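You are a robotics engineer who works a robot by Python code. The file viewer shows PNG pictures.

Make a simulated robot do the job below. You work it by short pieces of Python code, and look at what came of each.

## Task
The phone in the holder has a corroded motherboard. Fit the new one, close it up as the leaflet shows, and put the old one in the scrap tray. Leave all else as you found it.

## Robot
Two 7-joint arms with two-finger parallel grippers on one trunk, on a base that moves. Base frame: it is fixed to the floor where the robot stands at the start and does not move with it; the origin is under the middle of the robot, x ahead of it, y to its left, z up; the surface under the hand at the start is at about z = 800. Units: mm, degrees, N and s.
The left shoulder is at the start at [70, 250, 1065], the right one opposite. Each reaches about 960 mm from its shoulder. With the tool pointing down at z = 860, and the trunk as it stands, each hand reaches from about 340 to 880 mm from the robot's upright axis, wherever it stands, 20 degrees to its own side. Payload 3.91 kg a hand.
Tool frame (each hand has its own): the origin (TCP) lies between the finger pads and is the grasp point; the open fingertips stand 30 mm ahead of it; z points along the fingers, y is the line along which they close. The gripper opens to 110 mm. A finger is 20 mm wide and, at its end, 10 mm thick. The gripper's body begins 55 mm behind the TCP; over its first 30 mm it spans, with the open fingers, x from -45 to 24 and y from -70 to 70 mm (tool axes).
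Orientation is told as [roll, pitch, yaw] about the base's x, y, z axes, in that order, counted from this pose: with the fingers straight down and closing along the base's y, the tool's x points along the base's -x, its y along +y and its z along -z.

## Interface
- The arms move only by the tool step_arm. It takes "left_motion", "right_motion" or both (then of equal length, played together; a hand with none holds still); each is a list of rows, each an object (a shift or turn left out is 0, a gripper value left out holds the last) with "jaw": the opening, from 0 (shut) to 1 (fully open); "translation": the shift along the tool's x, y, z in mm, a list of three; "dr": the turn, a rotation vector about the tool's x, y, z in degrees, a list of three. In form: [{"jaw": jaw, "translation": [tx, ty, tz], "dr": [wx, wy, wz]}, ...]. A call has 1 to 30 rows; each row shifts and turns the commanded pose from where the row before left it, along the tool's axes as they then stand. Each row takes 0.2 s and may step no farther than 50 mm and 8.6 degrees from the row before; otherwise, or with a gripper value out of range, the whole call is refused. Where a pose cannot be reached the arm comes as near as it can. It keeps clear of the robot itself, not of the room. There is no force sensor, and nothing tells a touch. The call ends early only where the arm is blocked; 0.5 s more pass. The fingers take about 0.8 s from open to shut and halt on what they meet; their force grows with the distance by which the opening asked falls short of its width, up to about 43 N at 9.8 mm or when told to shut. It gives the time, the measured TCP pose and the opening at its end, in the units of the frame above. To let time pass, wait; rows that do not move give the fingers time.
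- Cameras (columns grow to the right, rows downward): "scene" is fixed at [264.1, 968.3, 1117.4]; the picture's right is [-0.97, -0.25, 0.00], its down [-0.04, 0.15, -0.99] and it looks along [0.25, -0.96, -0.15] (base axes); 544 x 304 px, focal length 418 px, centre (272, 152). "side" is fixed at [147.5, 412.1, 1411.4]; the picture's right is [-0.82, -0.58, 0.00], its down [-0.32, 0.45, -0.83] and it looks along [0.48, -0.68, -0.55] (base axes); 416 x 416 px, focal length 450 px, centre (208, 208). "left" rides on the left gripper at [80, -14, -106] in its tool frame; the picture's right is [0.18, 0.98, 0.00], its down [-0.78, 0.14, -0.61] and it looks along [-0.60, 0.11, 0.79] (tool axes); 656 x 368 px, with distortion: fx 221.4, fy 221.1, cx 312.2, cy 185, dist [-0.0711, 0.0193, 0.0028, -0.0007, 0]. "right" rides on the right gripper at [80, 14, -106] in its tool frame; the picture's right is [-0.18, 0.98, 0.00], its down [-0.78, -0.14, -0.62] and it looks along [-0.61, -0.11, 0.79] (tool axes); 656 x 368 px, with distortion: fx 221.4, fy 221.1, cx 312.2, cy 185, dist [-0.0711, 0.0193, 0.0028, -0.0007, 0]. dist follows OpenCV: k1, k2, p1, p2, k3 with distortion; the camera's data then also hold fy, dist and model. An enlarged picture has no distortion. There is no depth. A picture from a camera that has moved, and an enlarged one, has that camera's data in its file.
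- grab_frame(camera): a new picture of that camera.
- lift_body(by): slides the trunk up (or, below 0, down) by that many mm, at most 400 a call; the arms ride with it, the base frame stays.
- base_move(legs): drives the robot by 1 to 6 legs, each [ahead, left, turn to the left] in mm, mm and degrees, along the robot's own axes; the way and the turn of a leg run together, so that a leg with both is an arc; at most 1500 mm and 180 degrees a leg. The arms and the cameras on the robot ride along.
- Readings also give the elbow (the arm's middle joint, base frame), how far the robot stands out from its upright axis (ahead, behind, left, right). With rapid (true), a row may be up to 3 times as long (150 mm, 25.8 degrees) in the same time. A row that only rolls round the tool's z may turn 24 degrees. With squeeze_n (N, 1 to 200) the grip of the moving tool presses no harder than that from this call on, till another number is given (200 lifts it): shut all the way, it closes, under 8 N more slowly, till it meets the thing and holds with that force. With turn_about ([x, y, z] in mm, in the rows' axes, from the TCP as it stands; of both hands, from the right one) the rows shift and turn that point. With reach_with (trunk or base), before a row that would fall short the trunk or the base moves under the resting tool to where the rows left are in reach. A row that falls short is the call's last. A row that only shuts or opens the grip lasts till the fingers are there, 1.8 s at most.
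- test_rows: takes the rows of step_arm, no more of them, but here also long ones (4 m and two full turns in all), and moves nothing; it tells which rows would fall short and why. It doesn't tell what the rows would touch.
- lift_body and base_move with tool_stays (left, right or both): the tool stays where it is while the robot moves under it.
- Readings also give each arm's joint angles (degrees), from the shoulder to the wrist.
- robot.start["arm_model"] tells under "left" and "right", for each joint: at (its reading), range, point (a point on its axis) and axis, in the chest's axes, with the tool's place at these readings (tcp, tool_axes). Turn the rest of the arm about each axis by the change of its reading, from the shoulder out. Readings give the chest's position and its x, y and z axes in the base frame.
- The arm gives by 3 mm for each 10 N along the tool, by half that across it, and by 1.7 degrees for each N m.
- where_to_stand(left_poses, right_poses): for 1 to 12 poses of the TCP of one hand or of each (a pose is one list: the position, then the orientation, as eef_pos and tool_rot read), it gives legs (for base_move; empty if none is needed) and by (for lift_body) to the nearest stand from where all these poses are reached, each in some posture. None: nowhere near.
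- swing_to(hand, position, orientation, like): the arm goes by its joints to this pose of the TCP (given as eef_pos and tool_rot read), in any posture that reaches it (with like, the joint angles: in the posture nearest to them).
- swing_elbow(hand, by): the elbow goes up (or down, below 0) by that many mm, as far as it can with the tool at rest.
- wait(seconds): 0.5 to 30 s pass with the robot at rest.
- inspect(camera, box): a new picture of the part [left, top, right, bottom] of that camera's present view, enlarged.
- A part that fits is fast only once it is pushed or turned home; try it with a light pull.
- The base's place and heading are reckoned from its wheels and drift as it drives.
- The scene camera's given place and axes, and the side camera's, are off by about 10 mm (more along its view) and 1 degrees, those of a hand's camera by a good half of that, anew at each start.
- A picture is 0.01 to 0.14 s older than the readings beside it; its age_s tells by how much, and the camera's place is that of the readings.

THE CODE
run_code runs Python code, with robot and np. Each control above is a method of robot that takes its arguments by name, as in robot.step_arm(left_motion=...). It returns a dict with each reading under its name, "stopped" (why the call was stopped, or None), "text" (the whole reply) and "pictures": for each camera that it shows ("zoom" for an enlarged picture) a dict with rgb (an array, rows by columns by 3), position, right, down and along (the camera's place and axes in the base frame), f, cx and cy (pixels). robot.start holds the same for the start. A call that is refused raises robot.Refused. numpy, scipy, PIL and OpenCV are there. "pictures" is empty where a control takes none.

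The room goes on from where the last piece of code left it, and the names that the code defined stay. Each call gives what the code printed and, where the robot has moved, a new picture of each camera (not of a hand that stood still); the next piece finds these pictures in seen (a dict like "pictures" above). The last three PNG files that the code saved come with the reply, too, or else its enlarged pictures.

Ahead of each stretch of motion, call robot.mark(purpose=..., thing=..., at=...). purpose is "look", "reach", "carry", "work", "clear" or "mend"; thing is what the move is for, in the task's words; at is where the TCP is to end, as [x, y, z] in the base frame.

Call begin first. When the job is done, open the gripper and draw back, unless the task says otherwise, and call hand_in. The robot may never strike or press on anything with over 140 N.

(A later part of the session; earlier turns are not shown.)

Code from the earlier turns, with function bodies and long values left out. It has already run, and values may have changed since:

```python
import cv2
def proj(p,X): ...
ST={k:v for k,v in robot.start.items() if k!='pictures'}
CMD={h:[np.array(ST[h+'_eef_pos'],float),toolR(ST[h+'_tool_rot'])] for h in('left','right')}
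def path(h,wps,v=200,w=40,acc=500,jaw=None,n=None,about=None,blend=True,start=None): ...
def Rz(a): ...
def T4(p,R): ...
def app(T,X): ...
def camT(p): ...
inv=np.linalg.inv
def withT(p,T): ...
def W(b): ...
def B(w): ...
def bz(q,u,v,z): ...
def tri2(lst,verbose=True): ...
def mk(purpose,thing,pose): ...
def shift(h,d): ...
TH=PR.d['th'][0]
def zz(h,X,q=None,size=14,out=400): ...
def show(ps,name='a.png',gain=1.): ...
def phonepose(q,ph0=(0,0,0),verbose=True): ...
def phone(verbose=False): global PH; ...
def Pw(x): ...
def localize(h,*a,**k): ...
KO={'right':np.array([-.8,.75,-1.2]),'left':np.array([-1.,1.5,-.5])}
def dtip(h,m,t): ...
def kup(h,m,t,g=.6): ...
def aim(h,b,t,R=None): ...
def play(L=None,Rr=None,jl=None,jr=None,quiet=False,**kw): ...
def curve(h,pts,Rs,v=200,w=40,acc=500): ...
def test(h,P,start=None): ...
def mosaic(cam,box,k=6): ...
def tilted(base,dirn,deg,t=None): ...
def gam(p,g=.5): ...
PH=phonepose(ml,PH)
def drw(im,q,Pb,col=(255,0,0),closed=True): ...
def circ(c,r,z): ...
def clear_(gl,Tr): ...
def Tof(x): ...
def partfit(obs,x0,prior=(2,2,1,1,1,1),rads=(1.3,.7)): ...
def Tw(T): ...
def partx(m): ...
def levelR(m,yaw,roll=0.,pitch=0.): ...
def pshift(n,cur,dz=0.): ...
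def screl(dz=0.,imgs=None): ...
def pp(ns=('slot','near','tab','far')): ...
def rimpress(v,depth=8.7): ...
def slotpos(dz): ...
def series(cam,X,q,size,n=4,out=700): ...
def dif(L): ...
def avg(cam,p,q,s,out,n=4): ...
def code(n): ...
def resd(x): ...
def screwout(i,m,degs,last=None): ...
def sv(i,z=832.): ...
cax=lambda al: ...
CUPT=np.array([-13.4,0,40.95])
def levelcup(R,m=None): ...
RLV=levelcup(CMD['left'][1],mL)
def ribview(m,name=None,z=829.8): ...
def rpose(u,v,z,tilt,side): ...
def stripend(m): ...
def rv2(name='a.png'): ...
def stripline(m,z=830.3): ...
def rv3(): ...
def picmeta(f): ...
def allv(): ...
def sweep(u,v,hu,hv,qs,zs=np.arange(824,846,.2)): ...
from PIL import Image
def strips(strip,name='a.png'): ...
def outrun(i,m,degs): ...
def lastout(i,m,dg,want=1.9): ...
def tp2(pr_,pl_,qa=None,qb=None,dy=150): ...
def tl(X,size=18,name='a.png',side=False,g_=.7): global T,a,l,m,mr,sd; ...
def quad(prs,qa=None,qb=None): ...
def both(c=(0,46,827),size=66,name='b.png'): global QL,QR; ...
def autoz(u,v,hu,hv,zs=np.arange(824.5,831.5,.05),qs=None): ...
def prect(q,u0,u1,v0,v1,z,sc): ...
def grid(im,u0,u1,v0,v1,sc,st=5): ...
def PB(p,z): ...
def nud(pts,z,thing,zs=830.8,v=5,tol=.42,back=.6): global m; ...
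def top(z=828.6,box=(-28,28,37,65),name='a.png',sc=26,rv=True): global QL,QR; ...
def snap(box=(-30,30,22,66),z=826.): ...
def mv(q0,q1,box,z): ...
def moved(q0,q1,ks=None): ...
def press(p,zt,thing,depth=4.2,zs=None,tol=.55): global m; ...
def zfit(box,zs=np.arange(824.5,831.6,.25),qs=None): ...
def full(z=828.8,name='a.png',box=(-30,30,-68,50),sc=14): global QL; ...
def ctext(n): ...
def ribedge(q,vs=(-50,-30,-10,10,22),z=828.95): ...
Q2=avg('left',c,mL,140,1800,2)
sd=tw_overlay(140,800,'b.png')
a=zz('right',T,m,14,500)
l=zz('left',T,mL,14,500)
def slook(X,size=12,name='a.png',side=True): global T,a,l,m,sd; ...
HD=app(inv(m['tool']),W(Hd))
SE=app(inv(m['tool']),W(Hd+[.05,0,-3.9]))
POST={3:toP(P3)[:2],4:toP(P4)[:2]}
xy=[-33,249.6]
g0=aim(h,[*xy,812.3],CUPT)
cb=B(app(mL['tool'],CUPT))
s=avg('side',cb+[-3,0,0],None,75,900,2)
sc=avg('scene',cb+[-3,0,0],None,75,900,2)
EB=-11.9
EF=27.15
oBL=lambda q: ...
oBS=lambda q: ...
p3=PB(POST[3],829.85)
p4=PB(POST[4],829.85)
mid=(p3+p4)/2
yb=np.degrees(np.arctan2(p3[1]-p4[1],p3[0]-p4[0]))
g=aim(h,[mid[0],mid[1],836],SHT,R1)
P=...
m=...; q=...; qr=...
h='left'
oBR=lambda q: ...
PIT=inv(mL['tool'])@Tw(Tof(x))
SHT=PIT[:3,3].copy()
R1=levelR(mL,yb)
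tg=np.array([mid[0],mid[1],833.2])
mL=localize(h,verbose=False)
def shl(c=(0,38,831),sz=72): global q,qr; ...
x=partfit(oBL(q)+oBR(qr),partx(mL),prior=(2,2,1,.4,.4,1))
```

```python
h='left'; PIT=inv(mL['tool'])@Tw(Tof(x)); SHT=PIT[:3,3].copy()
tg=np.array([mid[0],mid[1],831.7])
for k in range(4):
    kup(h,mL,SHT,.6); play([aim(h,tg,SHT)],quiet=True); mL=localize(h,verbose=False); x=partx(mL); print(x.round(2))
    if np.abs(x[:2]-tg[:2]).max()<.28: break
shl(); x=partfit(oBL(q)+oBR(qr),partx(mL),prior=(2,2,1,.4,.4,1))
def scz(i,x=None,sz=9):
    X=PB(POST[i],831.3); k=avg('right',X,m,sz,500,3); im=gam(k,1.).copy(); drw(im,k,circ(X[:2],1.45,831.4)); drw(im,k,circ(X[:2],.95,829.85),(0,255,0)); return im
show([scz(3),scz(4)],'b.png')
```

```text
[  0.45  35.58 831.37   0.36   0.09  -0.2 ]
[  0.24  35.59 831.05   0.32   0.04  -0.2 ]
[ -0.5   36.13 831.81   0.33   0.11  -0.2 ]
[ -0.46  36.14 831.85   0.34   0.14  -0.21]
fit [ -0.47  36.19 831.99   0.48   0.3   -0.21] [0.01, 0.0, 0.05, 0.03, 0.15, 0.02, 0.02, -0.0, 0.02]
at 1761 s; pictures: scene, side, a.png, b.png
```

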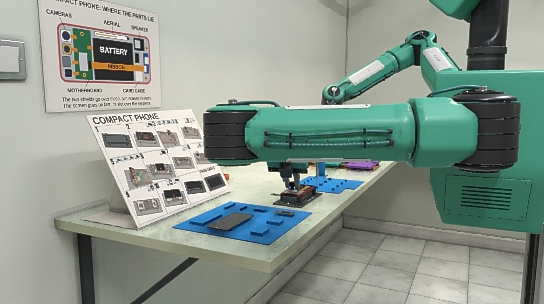

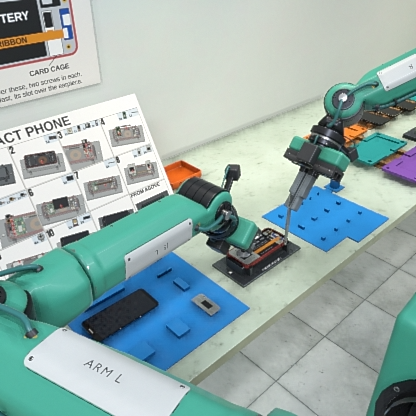

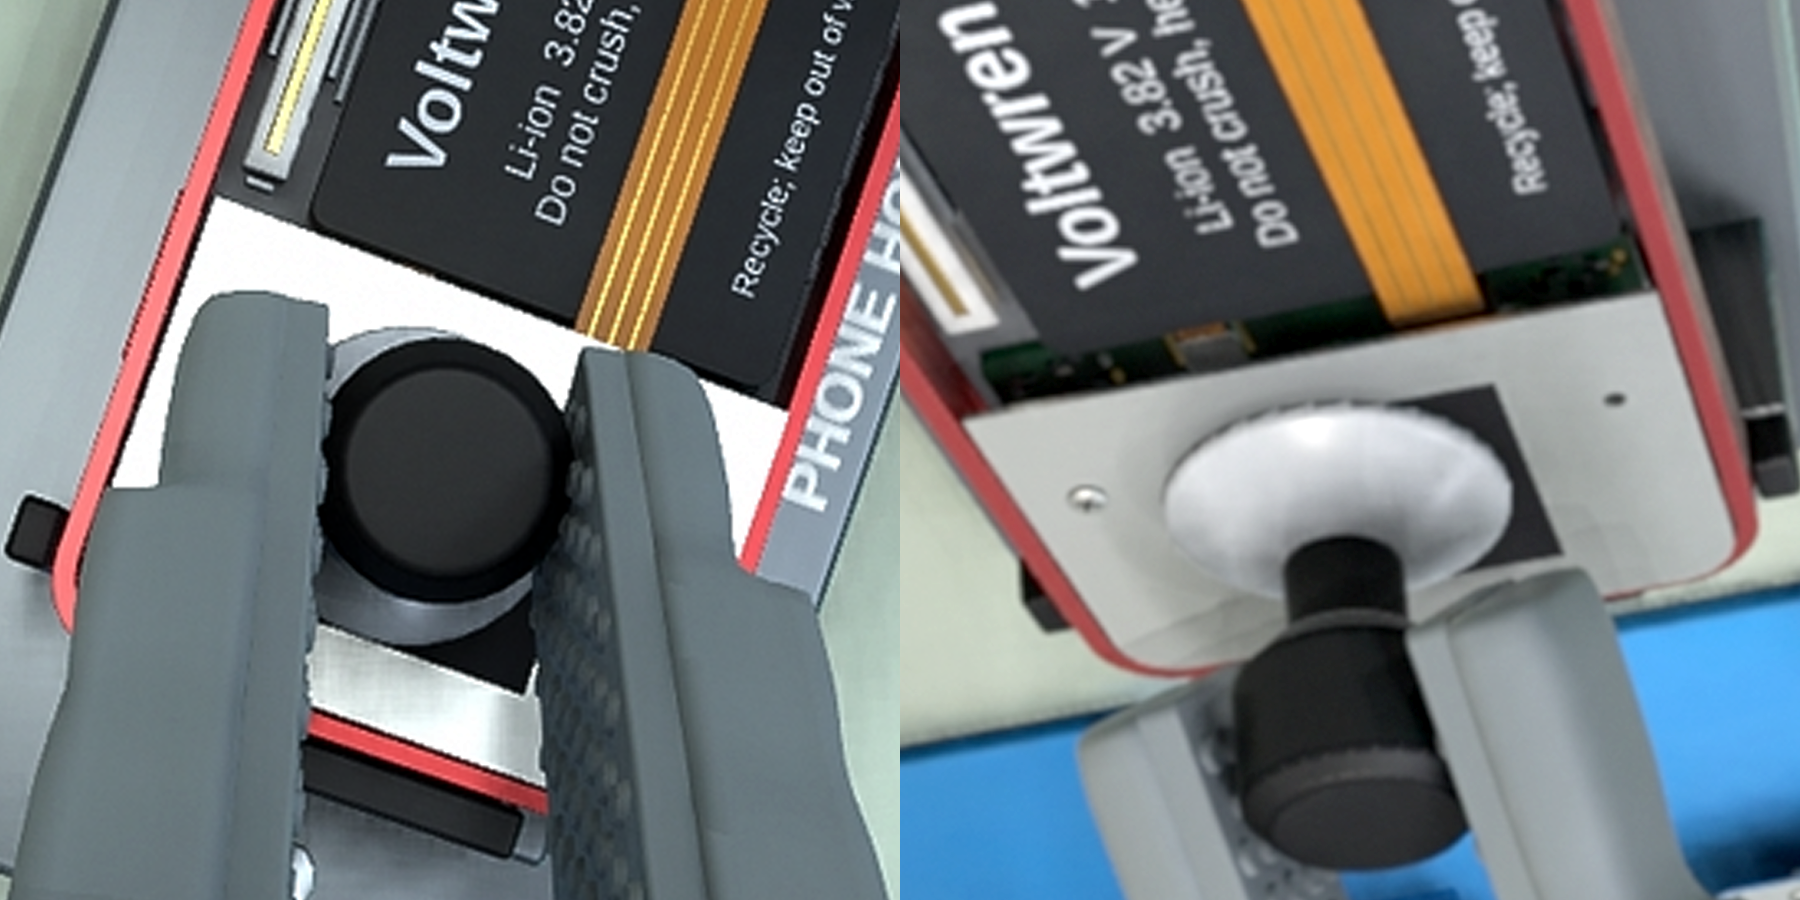

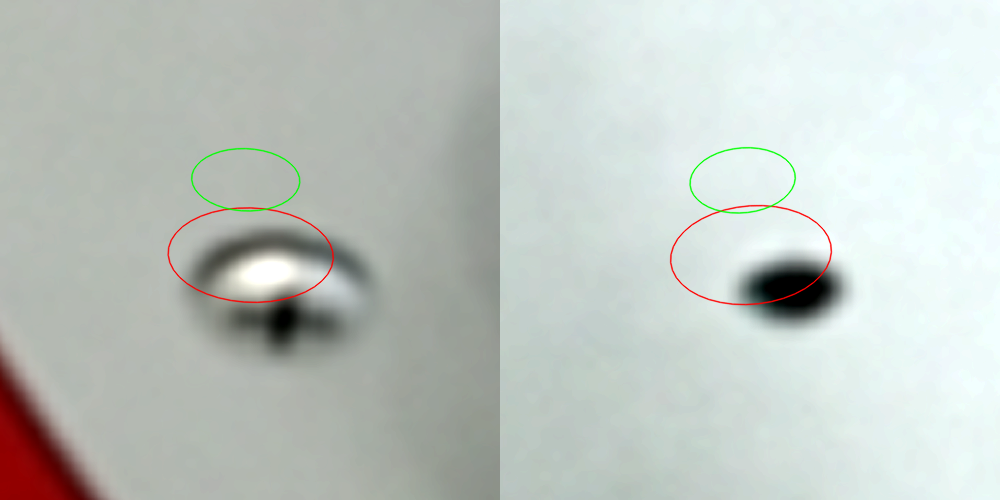

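```python
h='left'
g=shift(h,[.55,-.05,-.4]); play([g],quiet=True); mL=localize(h,verbose=False); x=partx(mL); print(x.round(2))
e=np.array([mid[0],mid[1]])-x[:2]
g=shift(h,[e[0]*.7,e[1]*.7,829.6-x[2]]); play([shift(h,[e[0]*.7,e[1]*.7,-.3]),g],quiet=True); mL=localize(h,verbose=False); x=partx(mL); print(x.round(2))
shl(); x=partfit(oBL(q)+oBR(qr),partx(mL),prior=(2,2,1,.4,.4,1),rads=(.7,.5)); show([scz(3),scz(4)],'b.png')
```

```text
[  0.04  36.14 831.63   0.34   0.09  -0.24]
[  0.36  36.89 830.97   0.18  -0.06  -0.29]
fit [  0.37  36.92 830.93   0.53  -0.05  -0.35] [-0.01, 0.0, -0.0, 0.05, 0.12, 0.03, -0.17, 0.21, -0.03]
at 1762 s; pictures: scene, side, a.png, b.png
```

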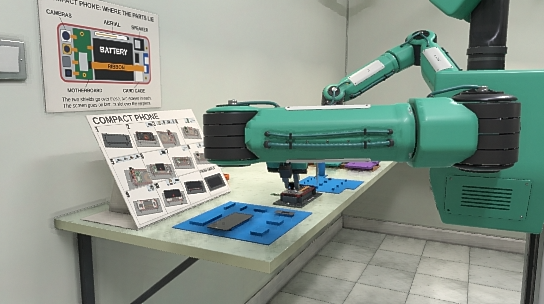

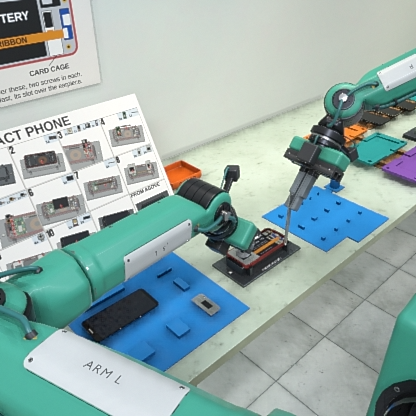

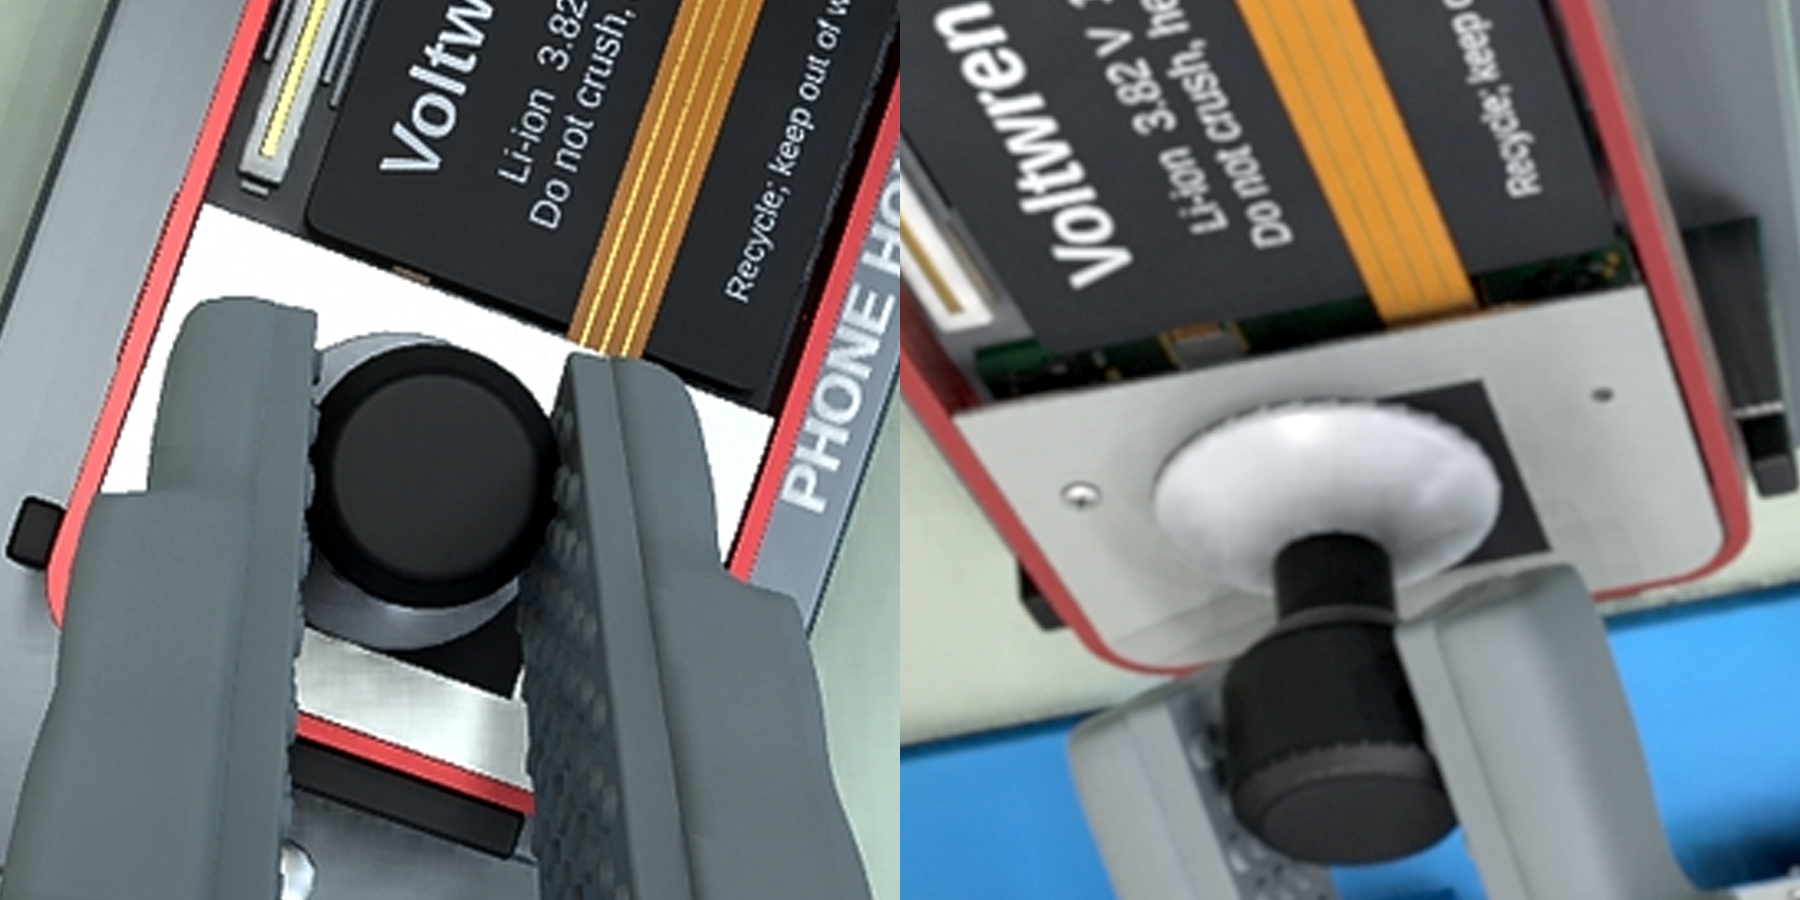

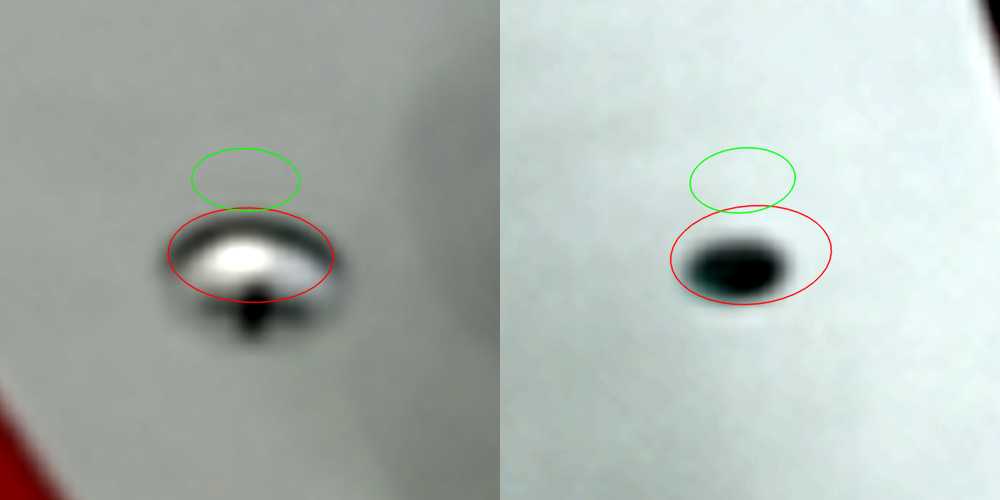

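```python
phone(True)
mm=mosaic('left',[260,20,400,200],6); mm=withT(mm,camT(mL)); ph=phonepose(mm,PH,True); print(ph)
c=Pw([0,-10,827]); Qn=avg('left',c,mL,140,1800,2); moved(Q2,Qn,['batt','batt r','cage','spk'])
def shrel(z=829.85):
    "edges of the shield against the rim, from the left camera"
    k=avg('left',Pw([0,40,830]),mL,85,1400,2); Image.fromarray(grid(gam(dict(rgb=prect(k,-33,33,18,70,z,22)),1.2),-33,33,18,70,22)).save('a.png')
shrel(830.8)
```

```text
phone [ 0.42 -0.07 -0.08] [('of', 6, np.float64(-0.08)), ('or', 27, np.float64(0.01)), ('in', 24, np.float64(0.02)), ('il', 30, np.float64(-0.01))]
 phone [0.14 0.42 0.03] [('on', 26, np.float64(-0.18)), ('of', 30, np.float64(-0.02)), ('or', 30, np.float64(-0.0)), ('ol', 16, np.float64(-0.4))]
[0.1429273  0.42491839 0.0329025 ]
{'batt': ([0.14, 0.87], 0.92), 'batt r': ([0.19, 0.95], 0.96), 'cage': ([0.34, 1.0], 0.89), 'spk': ([0.26, 1.04], 0.93)}
at 1762 s; pictures: a.png
```

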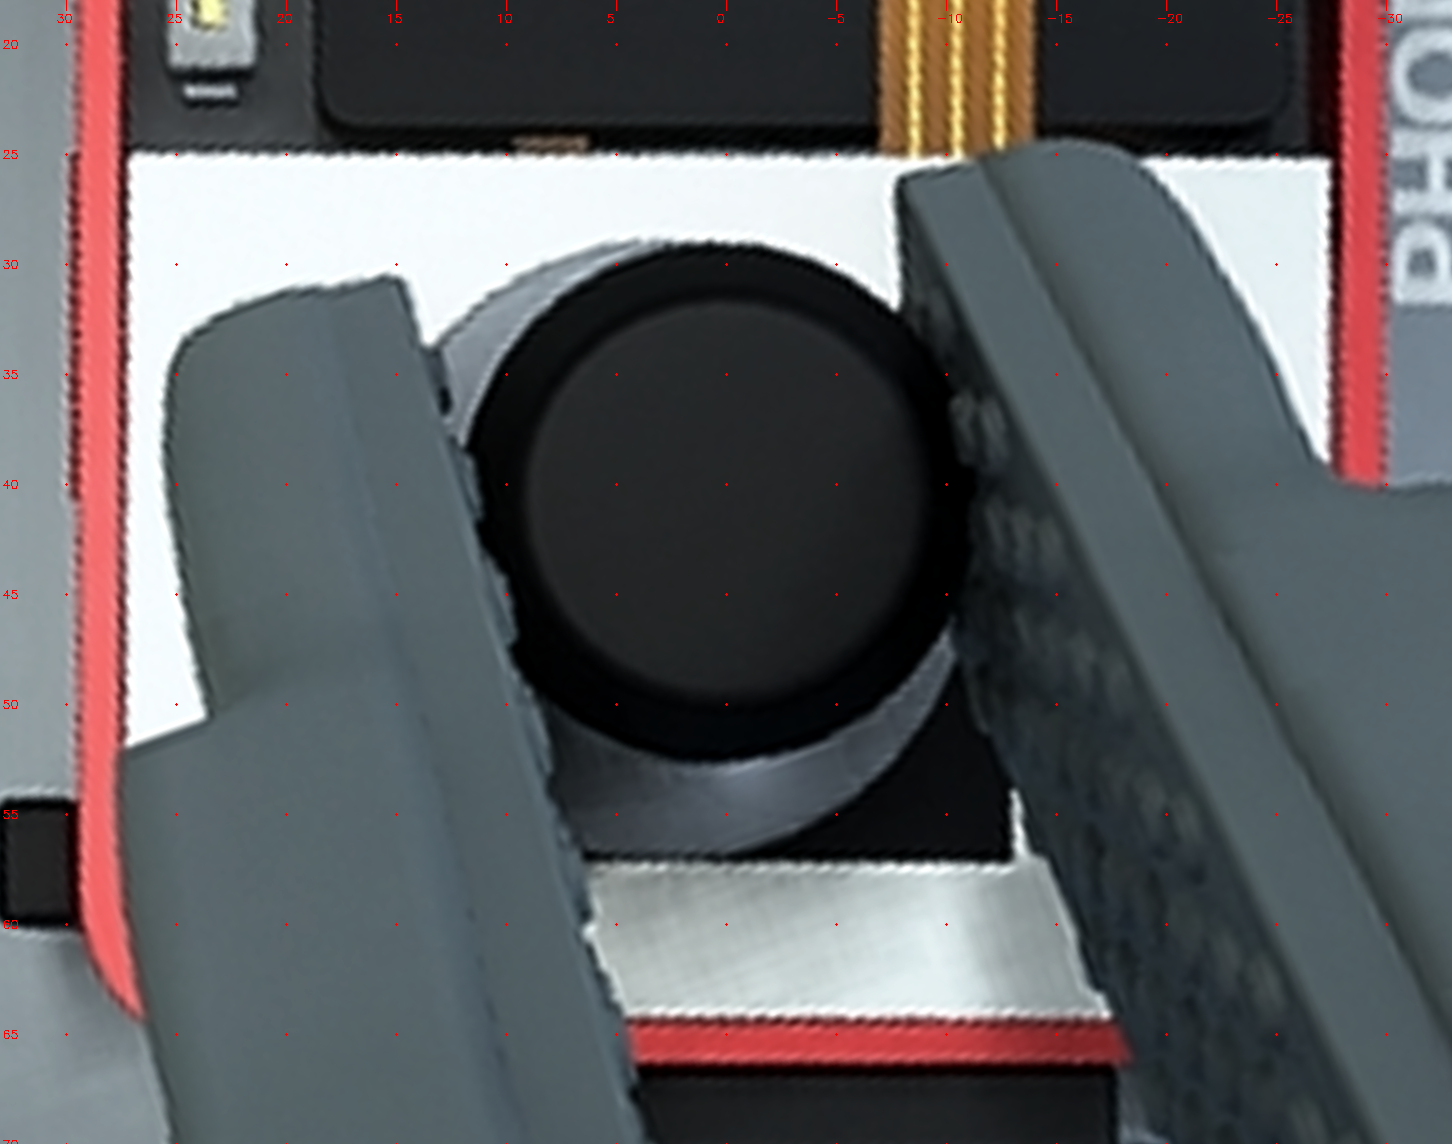

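```python
h='left'
g=shift(h,[-.1,-.2,-1.3]); play([g],quiet=True); mL=localize(h,verbose=False); x=partx(mL); print(x.round(2),(dtip(h,mL,SHT)-KO[h]).round(2)); phone(True)
shl(); x=partfit(oBL(q)+oBR(qr),partx(mL),prior=(2,2,1,.4,.4,1),rads=(.7,.5)); show([scz(3),scz(4)],'b.png')
```

```text
[  0.27  36.38 829.85   0.    -0.    -0.22] [-0.45  0.53  1.83]
 phone [ 0.35 -0.15  0.02] [('of', 6, np.float64(-0.07)), ('or', 17, np.float64(0.13)), ('in', 25, np.float64(-0.0)), ('il', 30, np.float64(-0.01))]
fit [  0.29  36.4  829.91   0.41   0.01  -0.26] [-0.01, -0.0, -0.01, 0.04, 0.12, 0.05, -0.07, 0.14, -0.02]
at 1763 s; pictures: scene, side, a.png, b.png
```

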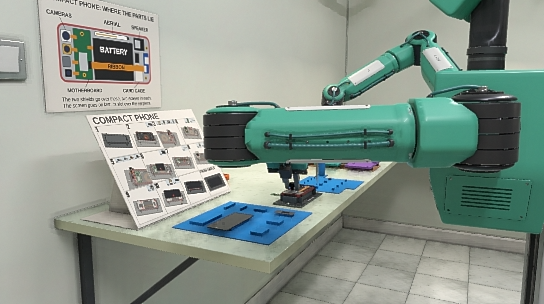

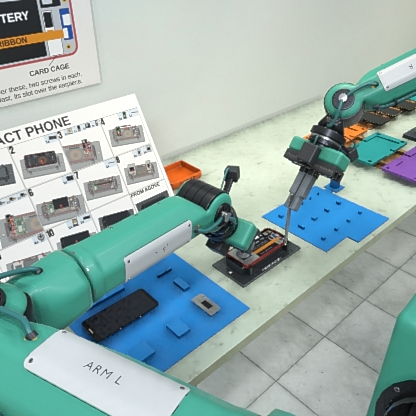

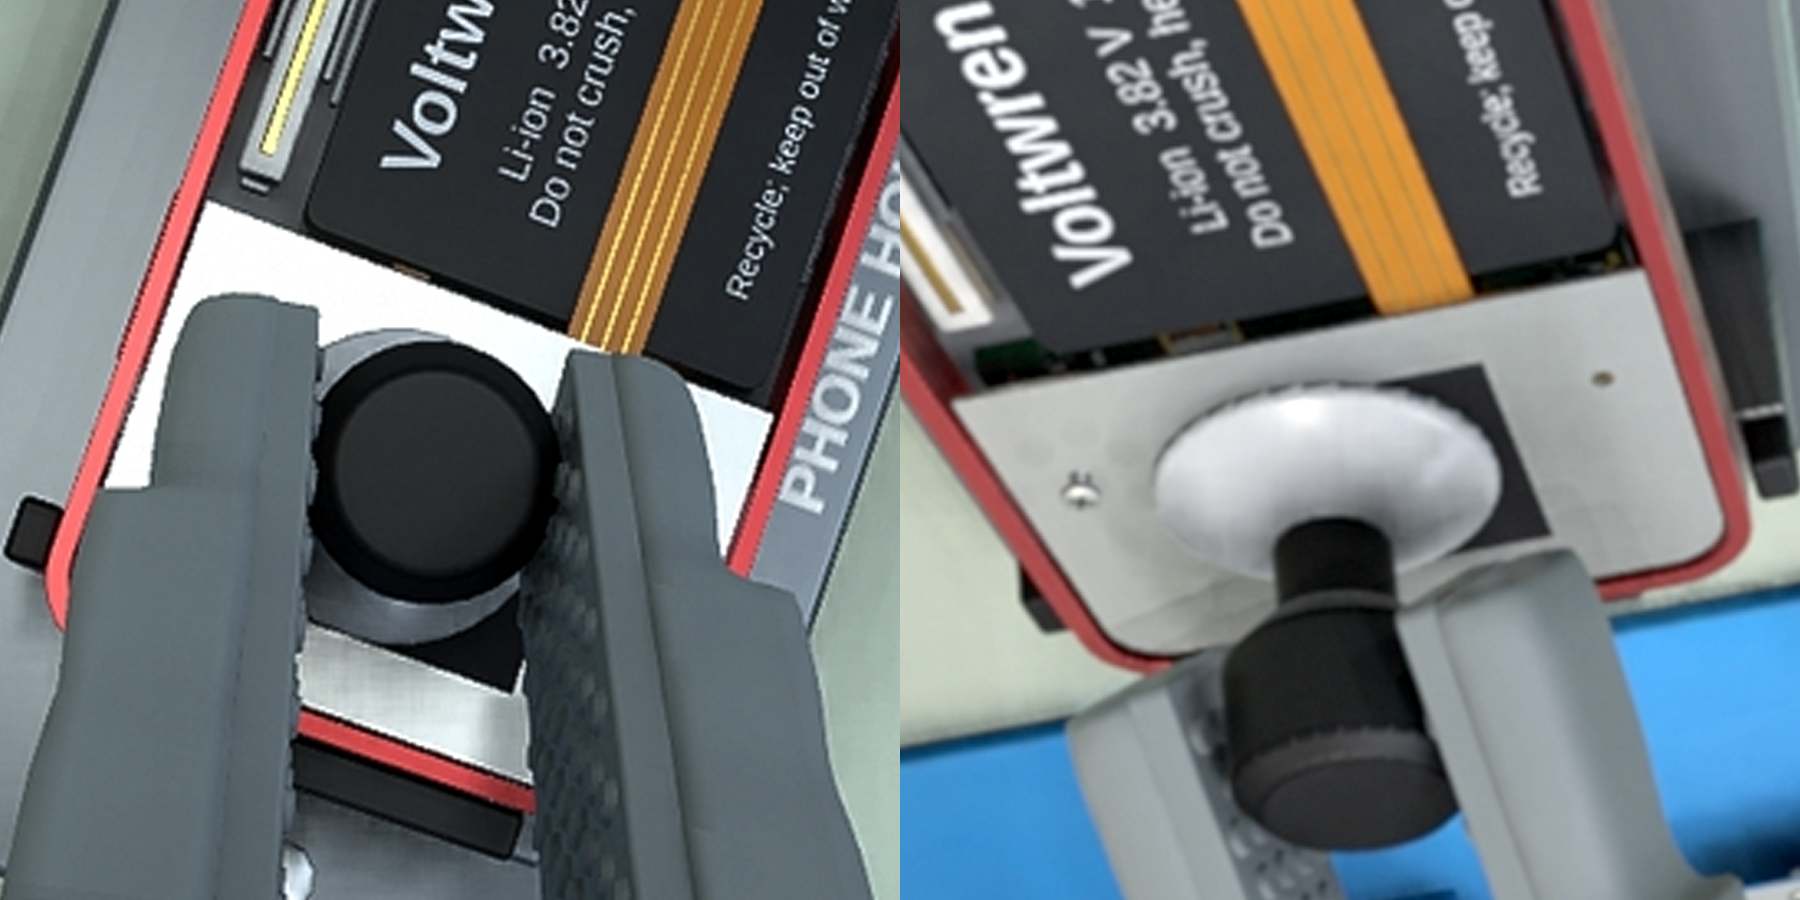

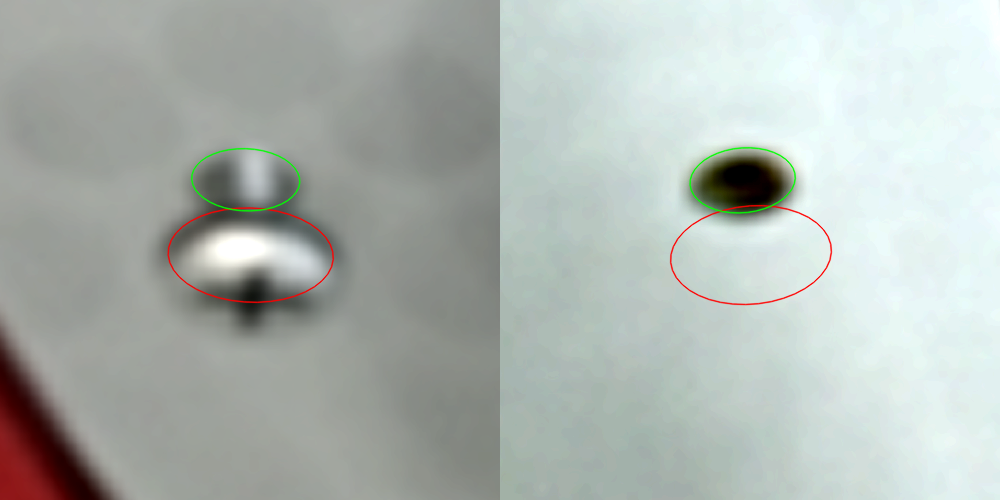

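```python
h='left'; RSH=CMD[h][1].copy(); dirn=(Rz(-TH)@RSH[:,1])[:2]; dirn/=np.linalg.norm(dirn)
base=shift(h,[0,0,-5.0]); g,ab=tilted(base,dirn,17)
P=path(h,[base],v=20)+path(h,[g],w=12,about=ab,start=base)
if test(h,P):
    mk('mend','suction cup',g); play(P,quiet=True)
    mL=localize(h); print(B(app(mL['tool'],CUPT)).round(2),B(app(mL['tool'],ab)).round(2))
    show([gam(avg('right',[0,42,835],m,75,800,2),.8),gam(avg('scene',[0,45,835],None,75,800,2),.8)])
```

```text
every row is in reach
left loc n 7 4 74 med 0.06 0.18 0.06 sd 0.09 B [-11.22  55.73 871.11] -cmd [2.41 3.55 4.88] [-0.46  0.24  0.31]
[  3.    42.89 832.52] [-10.16  40.28 828.5 ]
at 1766 s; pictures: scene, left, side, a.png
```

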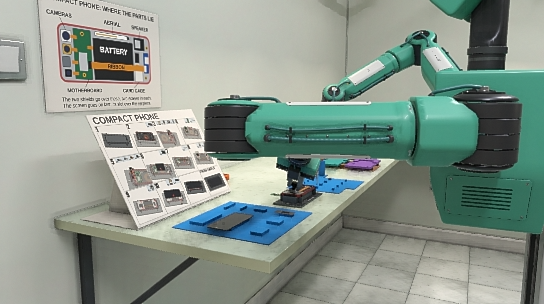

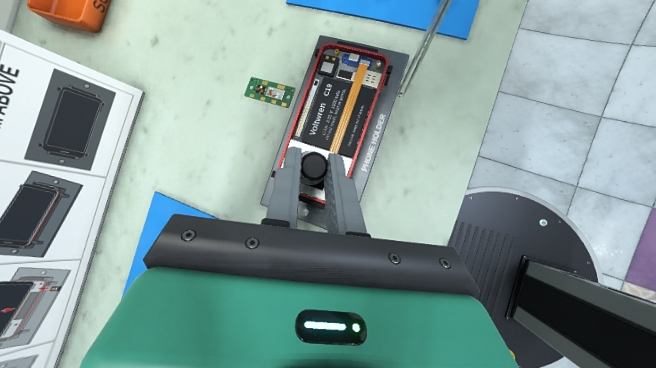

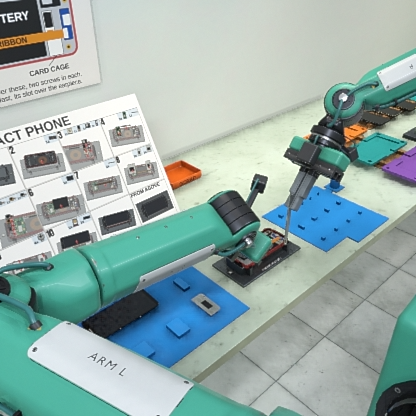

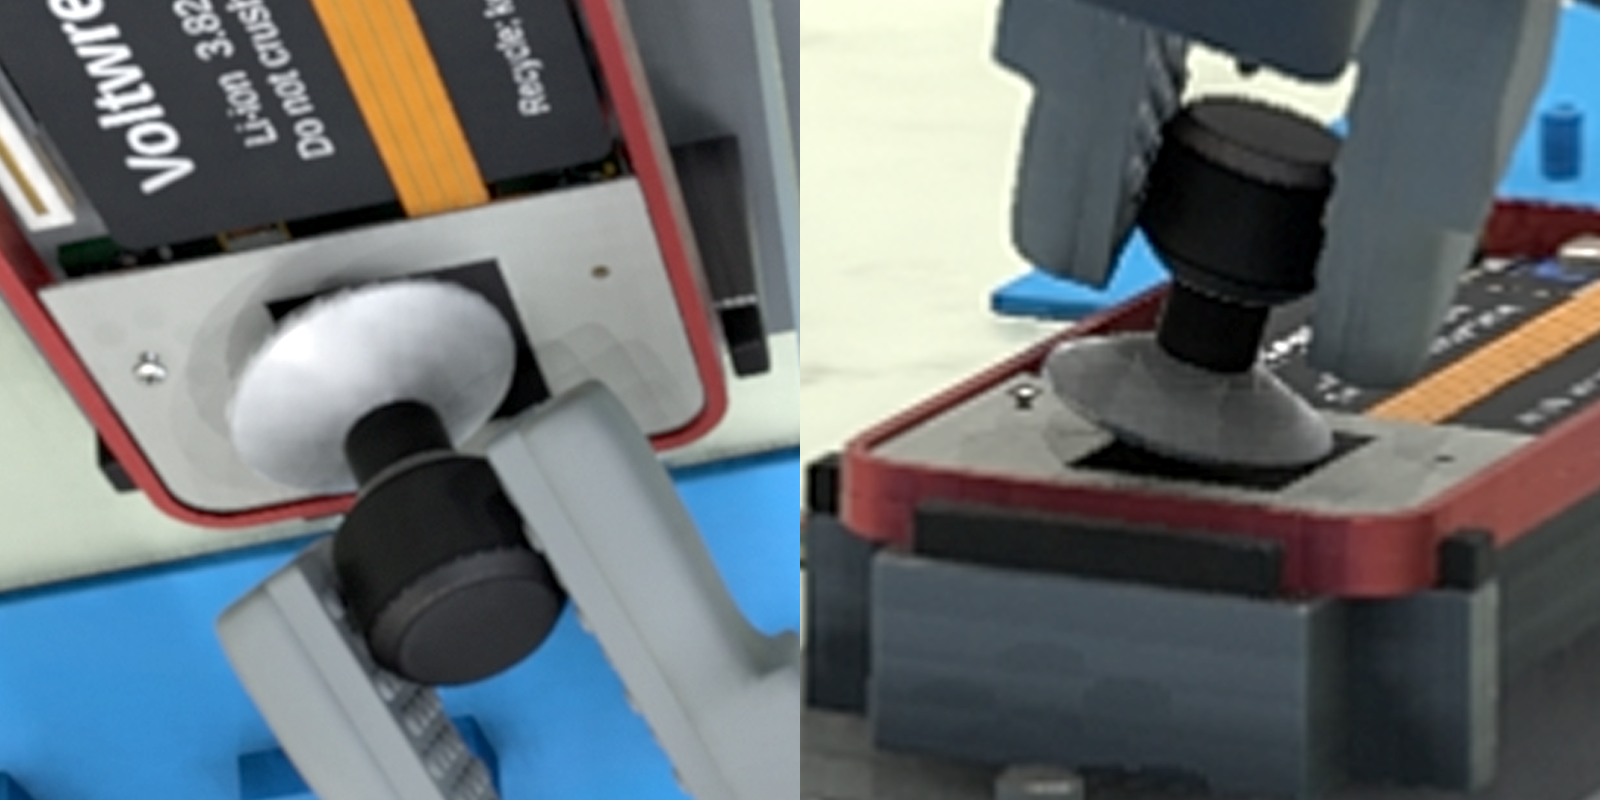

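```python
KO['left']=np.array([1.6,2.8,.2]); gl=aim('left',[-10,84,843],CUPT,RLV)
PL=path('left',[shift('left',[0,0,13])],v=25,acc=60); PL+=path('left',[gl],v=60,w=25,acc=120,start=PL[-1],about=CUPT)
kup('right',m,SE,.5); X4=PB(POST[4],829.85); gR=aim('right',X4+[0,0,3.2],SE)
PR_=[tuple(CMD['right'])]*5+curve('right',[aim('right',X4+[-2,-6,11],SE)[0],gR[0]],[(1,CMD['right'][1])],v=55,acc=90)
print(len(PL),len(PR_),[clear_(PL[min(k,len(PL)-1)],T4(*PR_[k]))[0][0] for k in range(len(PR_))])
if test('left',PL) and test('right',PR_):
    mk('mend','screw',gR); play(PL,PR_,quiet=True); mL=localize('left'); m=localize('right'); phone(True); X4=PB(POST[4],829.85); print(X4.round(2),B(app(m['tool'],SE)).round(2))
def inlook(X,size=12,name='a.png'):
    global a,l,sd
    E=B(app(m['tool'],SE)); H=B(app(m['tool'],HD)); print('end',E.round(2),'head',H.round(2),'w',ST['right_width'])
    a=avg('right',X,m,size,600,2); l=avg('left',X,mL,size,600,2); sd=avg('side',X,None,size,600,2); ims=[]
    for q in (a,l,sd):
        im=gam(q,1.).copy(); drw(im,q,circ(E[:2],.7,E[2]),(0,255,0)); p=proj(q,W(H)); cv2.drawMarker(im,(int(p[0]),int(p[1])),(255,0,0),cv2.MARKER_CROSS,9,1); ims.append(im)
    show(ims,name)
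inlook(X4+[0,0,3],14)
full(829.85,'b.png',(-32,32,15,68),24)
```

```text
12 15 [57, 57, 57, 57, 57, 56, 56, 55, 55, 53, 48, 40, 33, 30, 29]
every row is in reach
every row is in reach
left loc n 7 4 41 med 0.04 0.18 0.13 sd 0.11 B [-13.64  99.03 882.65] -cmd [ 0.94  3.18 -0.57] [-0.08  0.03  0.4 ]
right loc n 13 2 28 med 0.05 0.47 0.13 sd 0.08 B [-21.97  11.9  942.78] -cmd [-0.12 -1.62 -0.32] [-0.27  0.14  0.12]
 phone [-0.09 -0.23 -0.01] [('of', 8, np.float64(-0.08)), ('or', 29, np.float64(0.0)), ('in', 26, np.float64(0.01)), ('il', 6, np.float64(-0.17))]
[-21.6   36.4  829.85] [-22.03  35.63 832.41]
end [-22.03  35.63 832.41] head [-22.07  35.63 836.31] w 1.4
at 1769 s; pictures: scene, right, left, side, a.png, b.png
```

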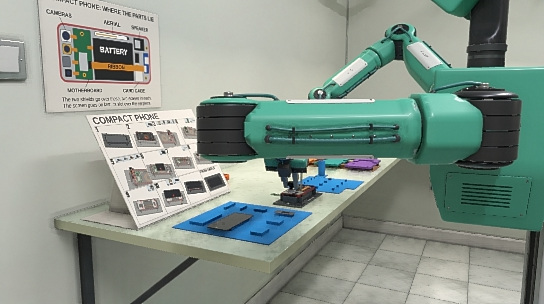

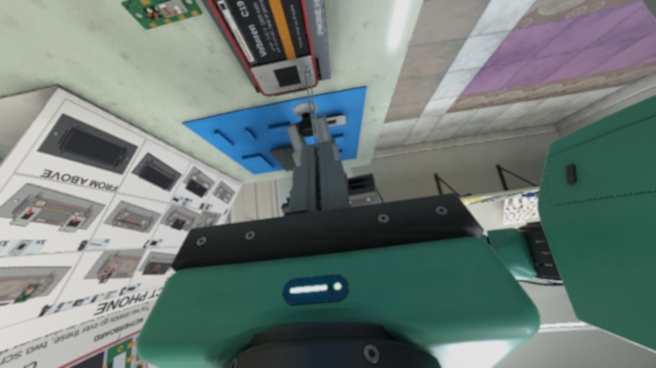

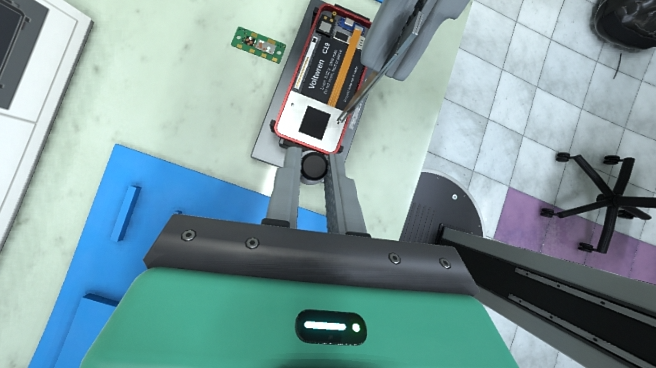

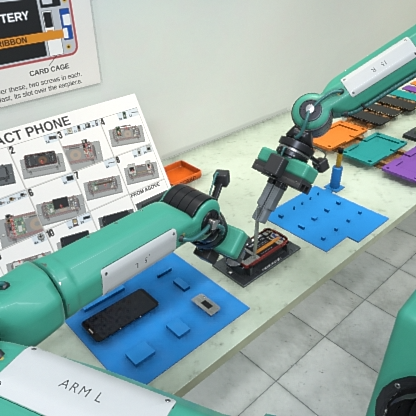

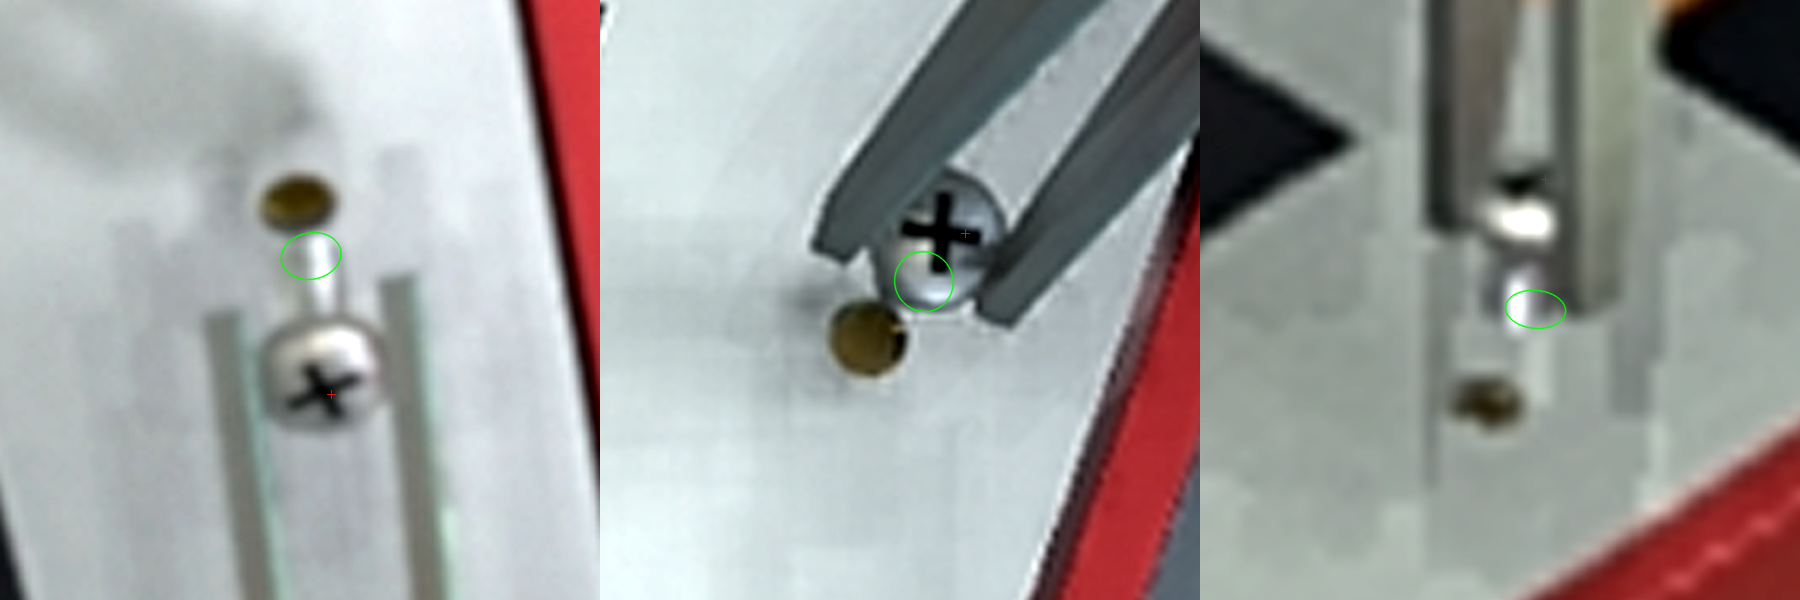

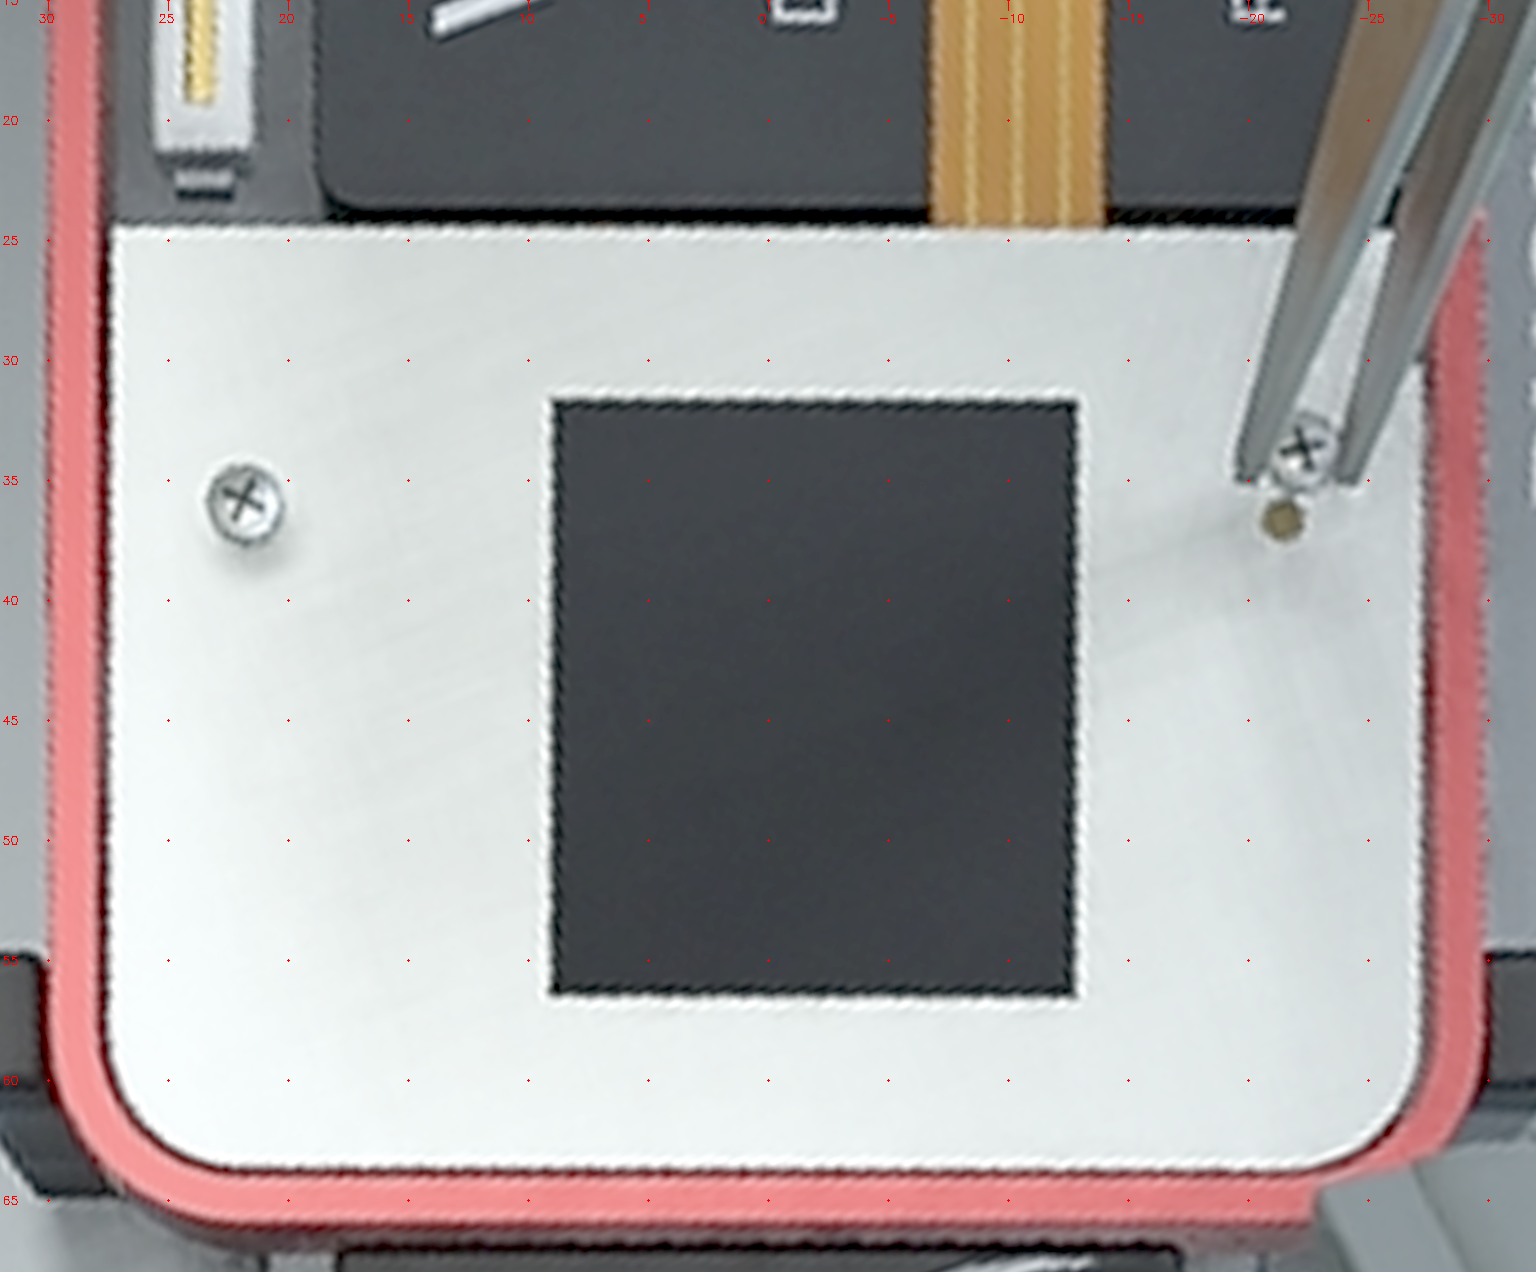

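```python
print(ST['time_s'])
X=PB((-21.45,36.65),829.6)
ks=[avg('right',X,m,5,600,4),avg('left',X,mL,5,600,4),avg('side',X,None,6,600,4)]; ims=[]
for k in ks:
    im=gam(k,.6).copy(); drw(im,k,circ(PB(POST[4],0)[:2],.8,829.3),(255,0,0)); ims.append(im)
show(ims,'a.png')
print('hole R',bz(a,297,201,829.85).round(2),'hole L',bz(l,268,338,829.85).round(2),'tri',tri2([(a,297,201),(l,268,338)],False)is None,B(tri2([(a,297,201),(l,268,338)])).round(2))
Hd=B(tri2([(a,321,392),(l,341,234)])); print(Hd.round(2))
```

```text
1769.0
B [-21.68  36.53 829.96] miss [0.14, 0.14]
hole R [-21.82  36.66 829.87] hole L [-21.55  36.48 829.87] tri False [-21.68  36.53 829.96]
B [-21.71  35.76 836.04] miss [0.13, 0.13]
[-21.71  35.76 836.04]
at 1769 s; pictures: a.png
```

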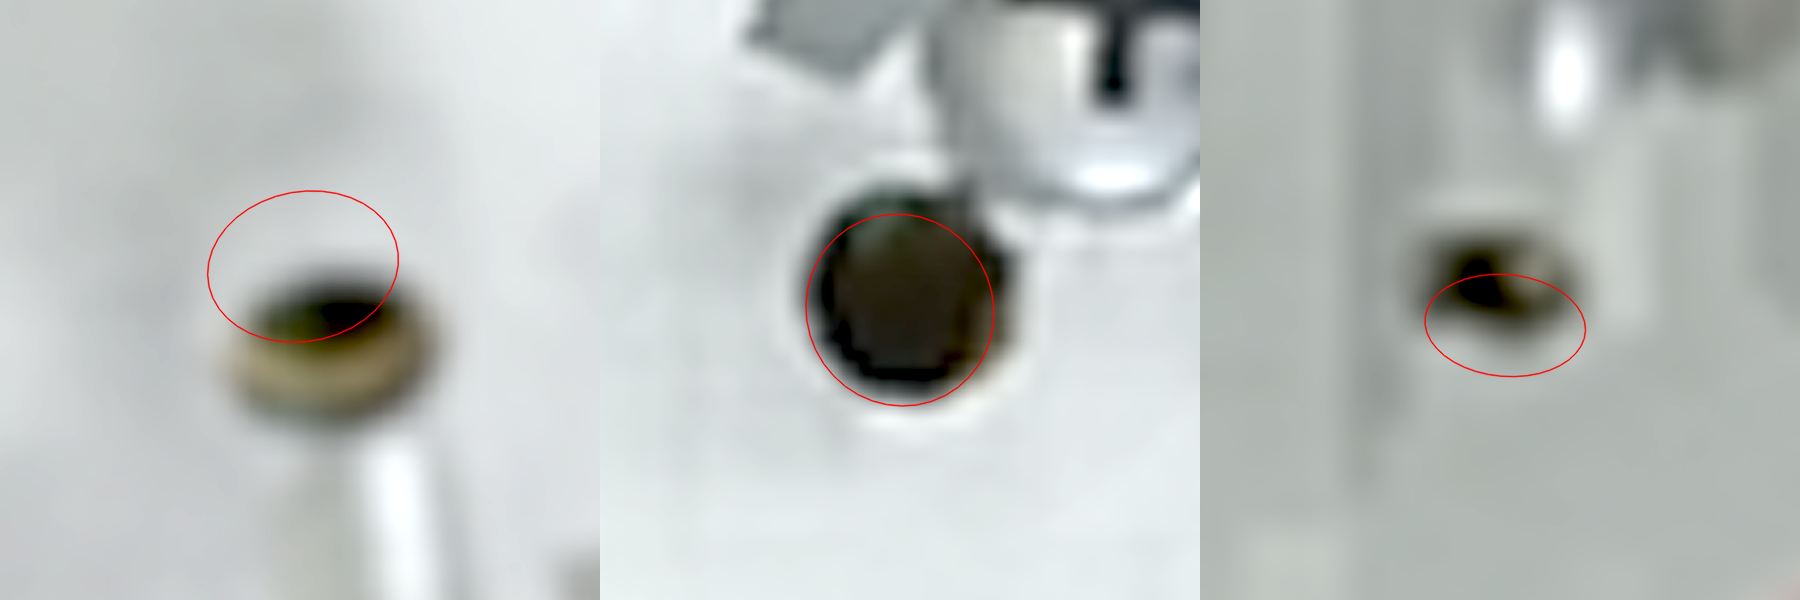

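```python
h='right'; HOLE=np.array([-21.81,36.55,829.85]); Hd=np.array([-21.84,35.76,836.1])
HD=app(inv(m['tool']),W(Hd)); SE=app(inv(m['tool']),W(Hd+[.05,0,-3.9])); mk('mend','screw',aim(h,HOLE-[0,0,1.4],SE))
def hover(HOLE,dz=.8,tol=.2,nmax=6):
    global m
    tg=HOLE+[0,0,dz]
    for k in range(nmax+1):
        e=tg-B(app(m['tool'],SE)); print('  e',e.round(2))
        if (np.hypot(*e[:2])<tol+.015*k and abs(e[2])<.55) or k==nmax: break
        kup(h,m,SE,.7 if k==0 else .5); play(Rr=[aim(h,tg,SE)],quiet=True); m=localize(h,verbose=False)
    return e
e=hover(HOLE)
inlook(HOLE+[0,0,2],10)
```

```text
e [-0.02  0.79 -1.55]
  e [-0.06 -0.33 -0.34]
  e [-0.45  0.6  -0.3 ]
  e [ 0.12 -0.08 -0.57]
  e [ 0.13 -0.11 -0.42]
end [-21.94  36.66 831.07] head [-21.99  36.66 834.97] w 1.4
at 1771 s; pictures: scene, side, a.png
```

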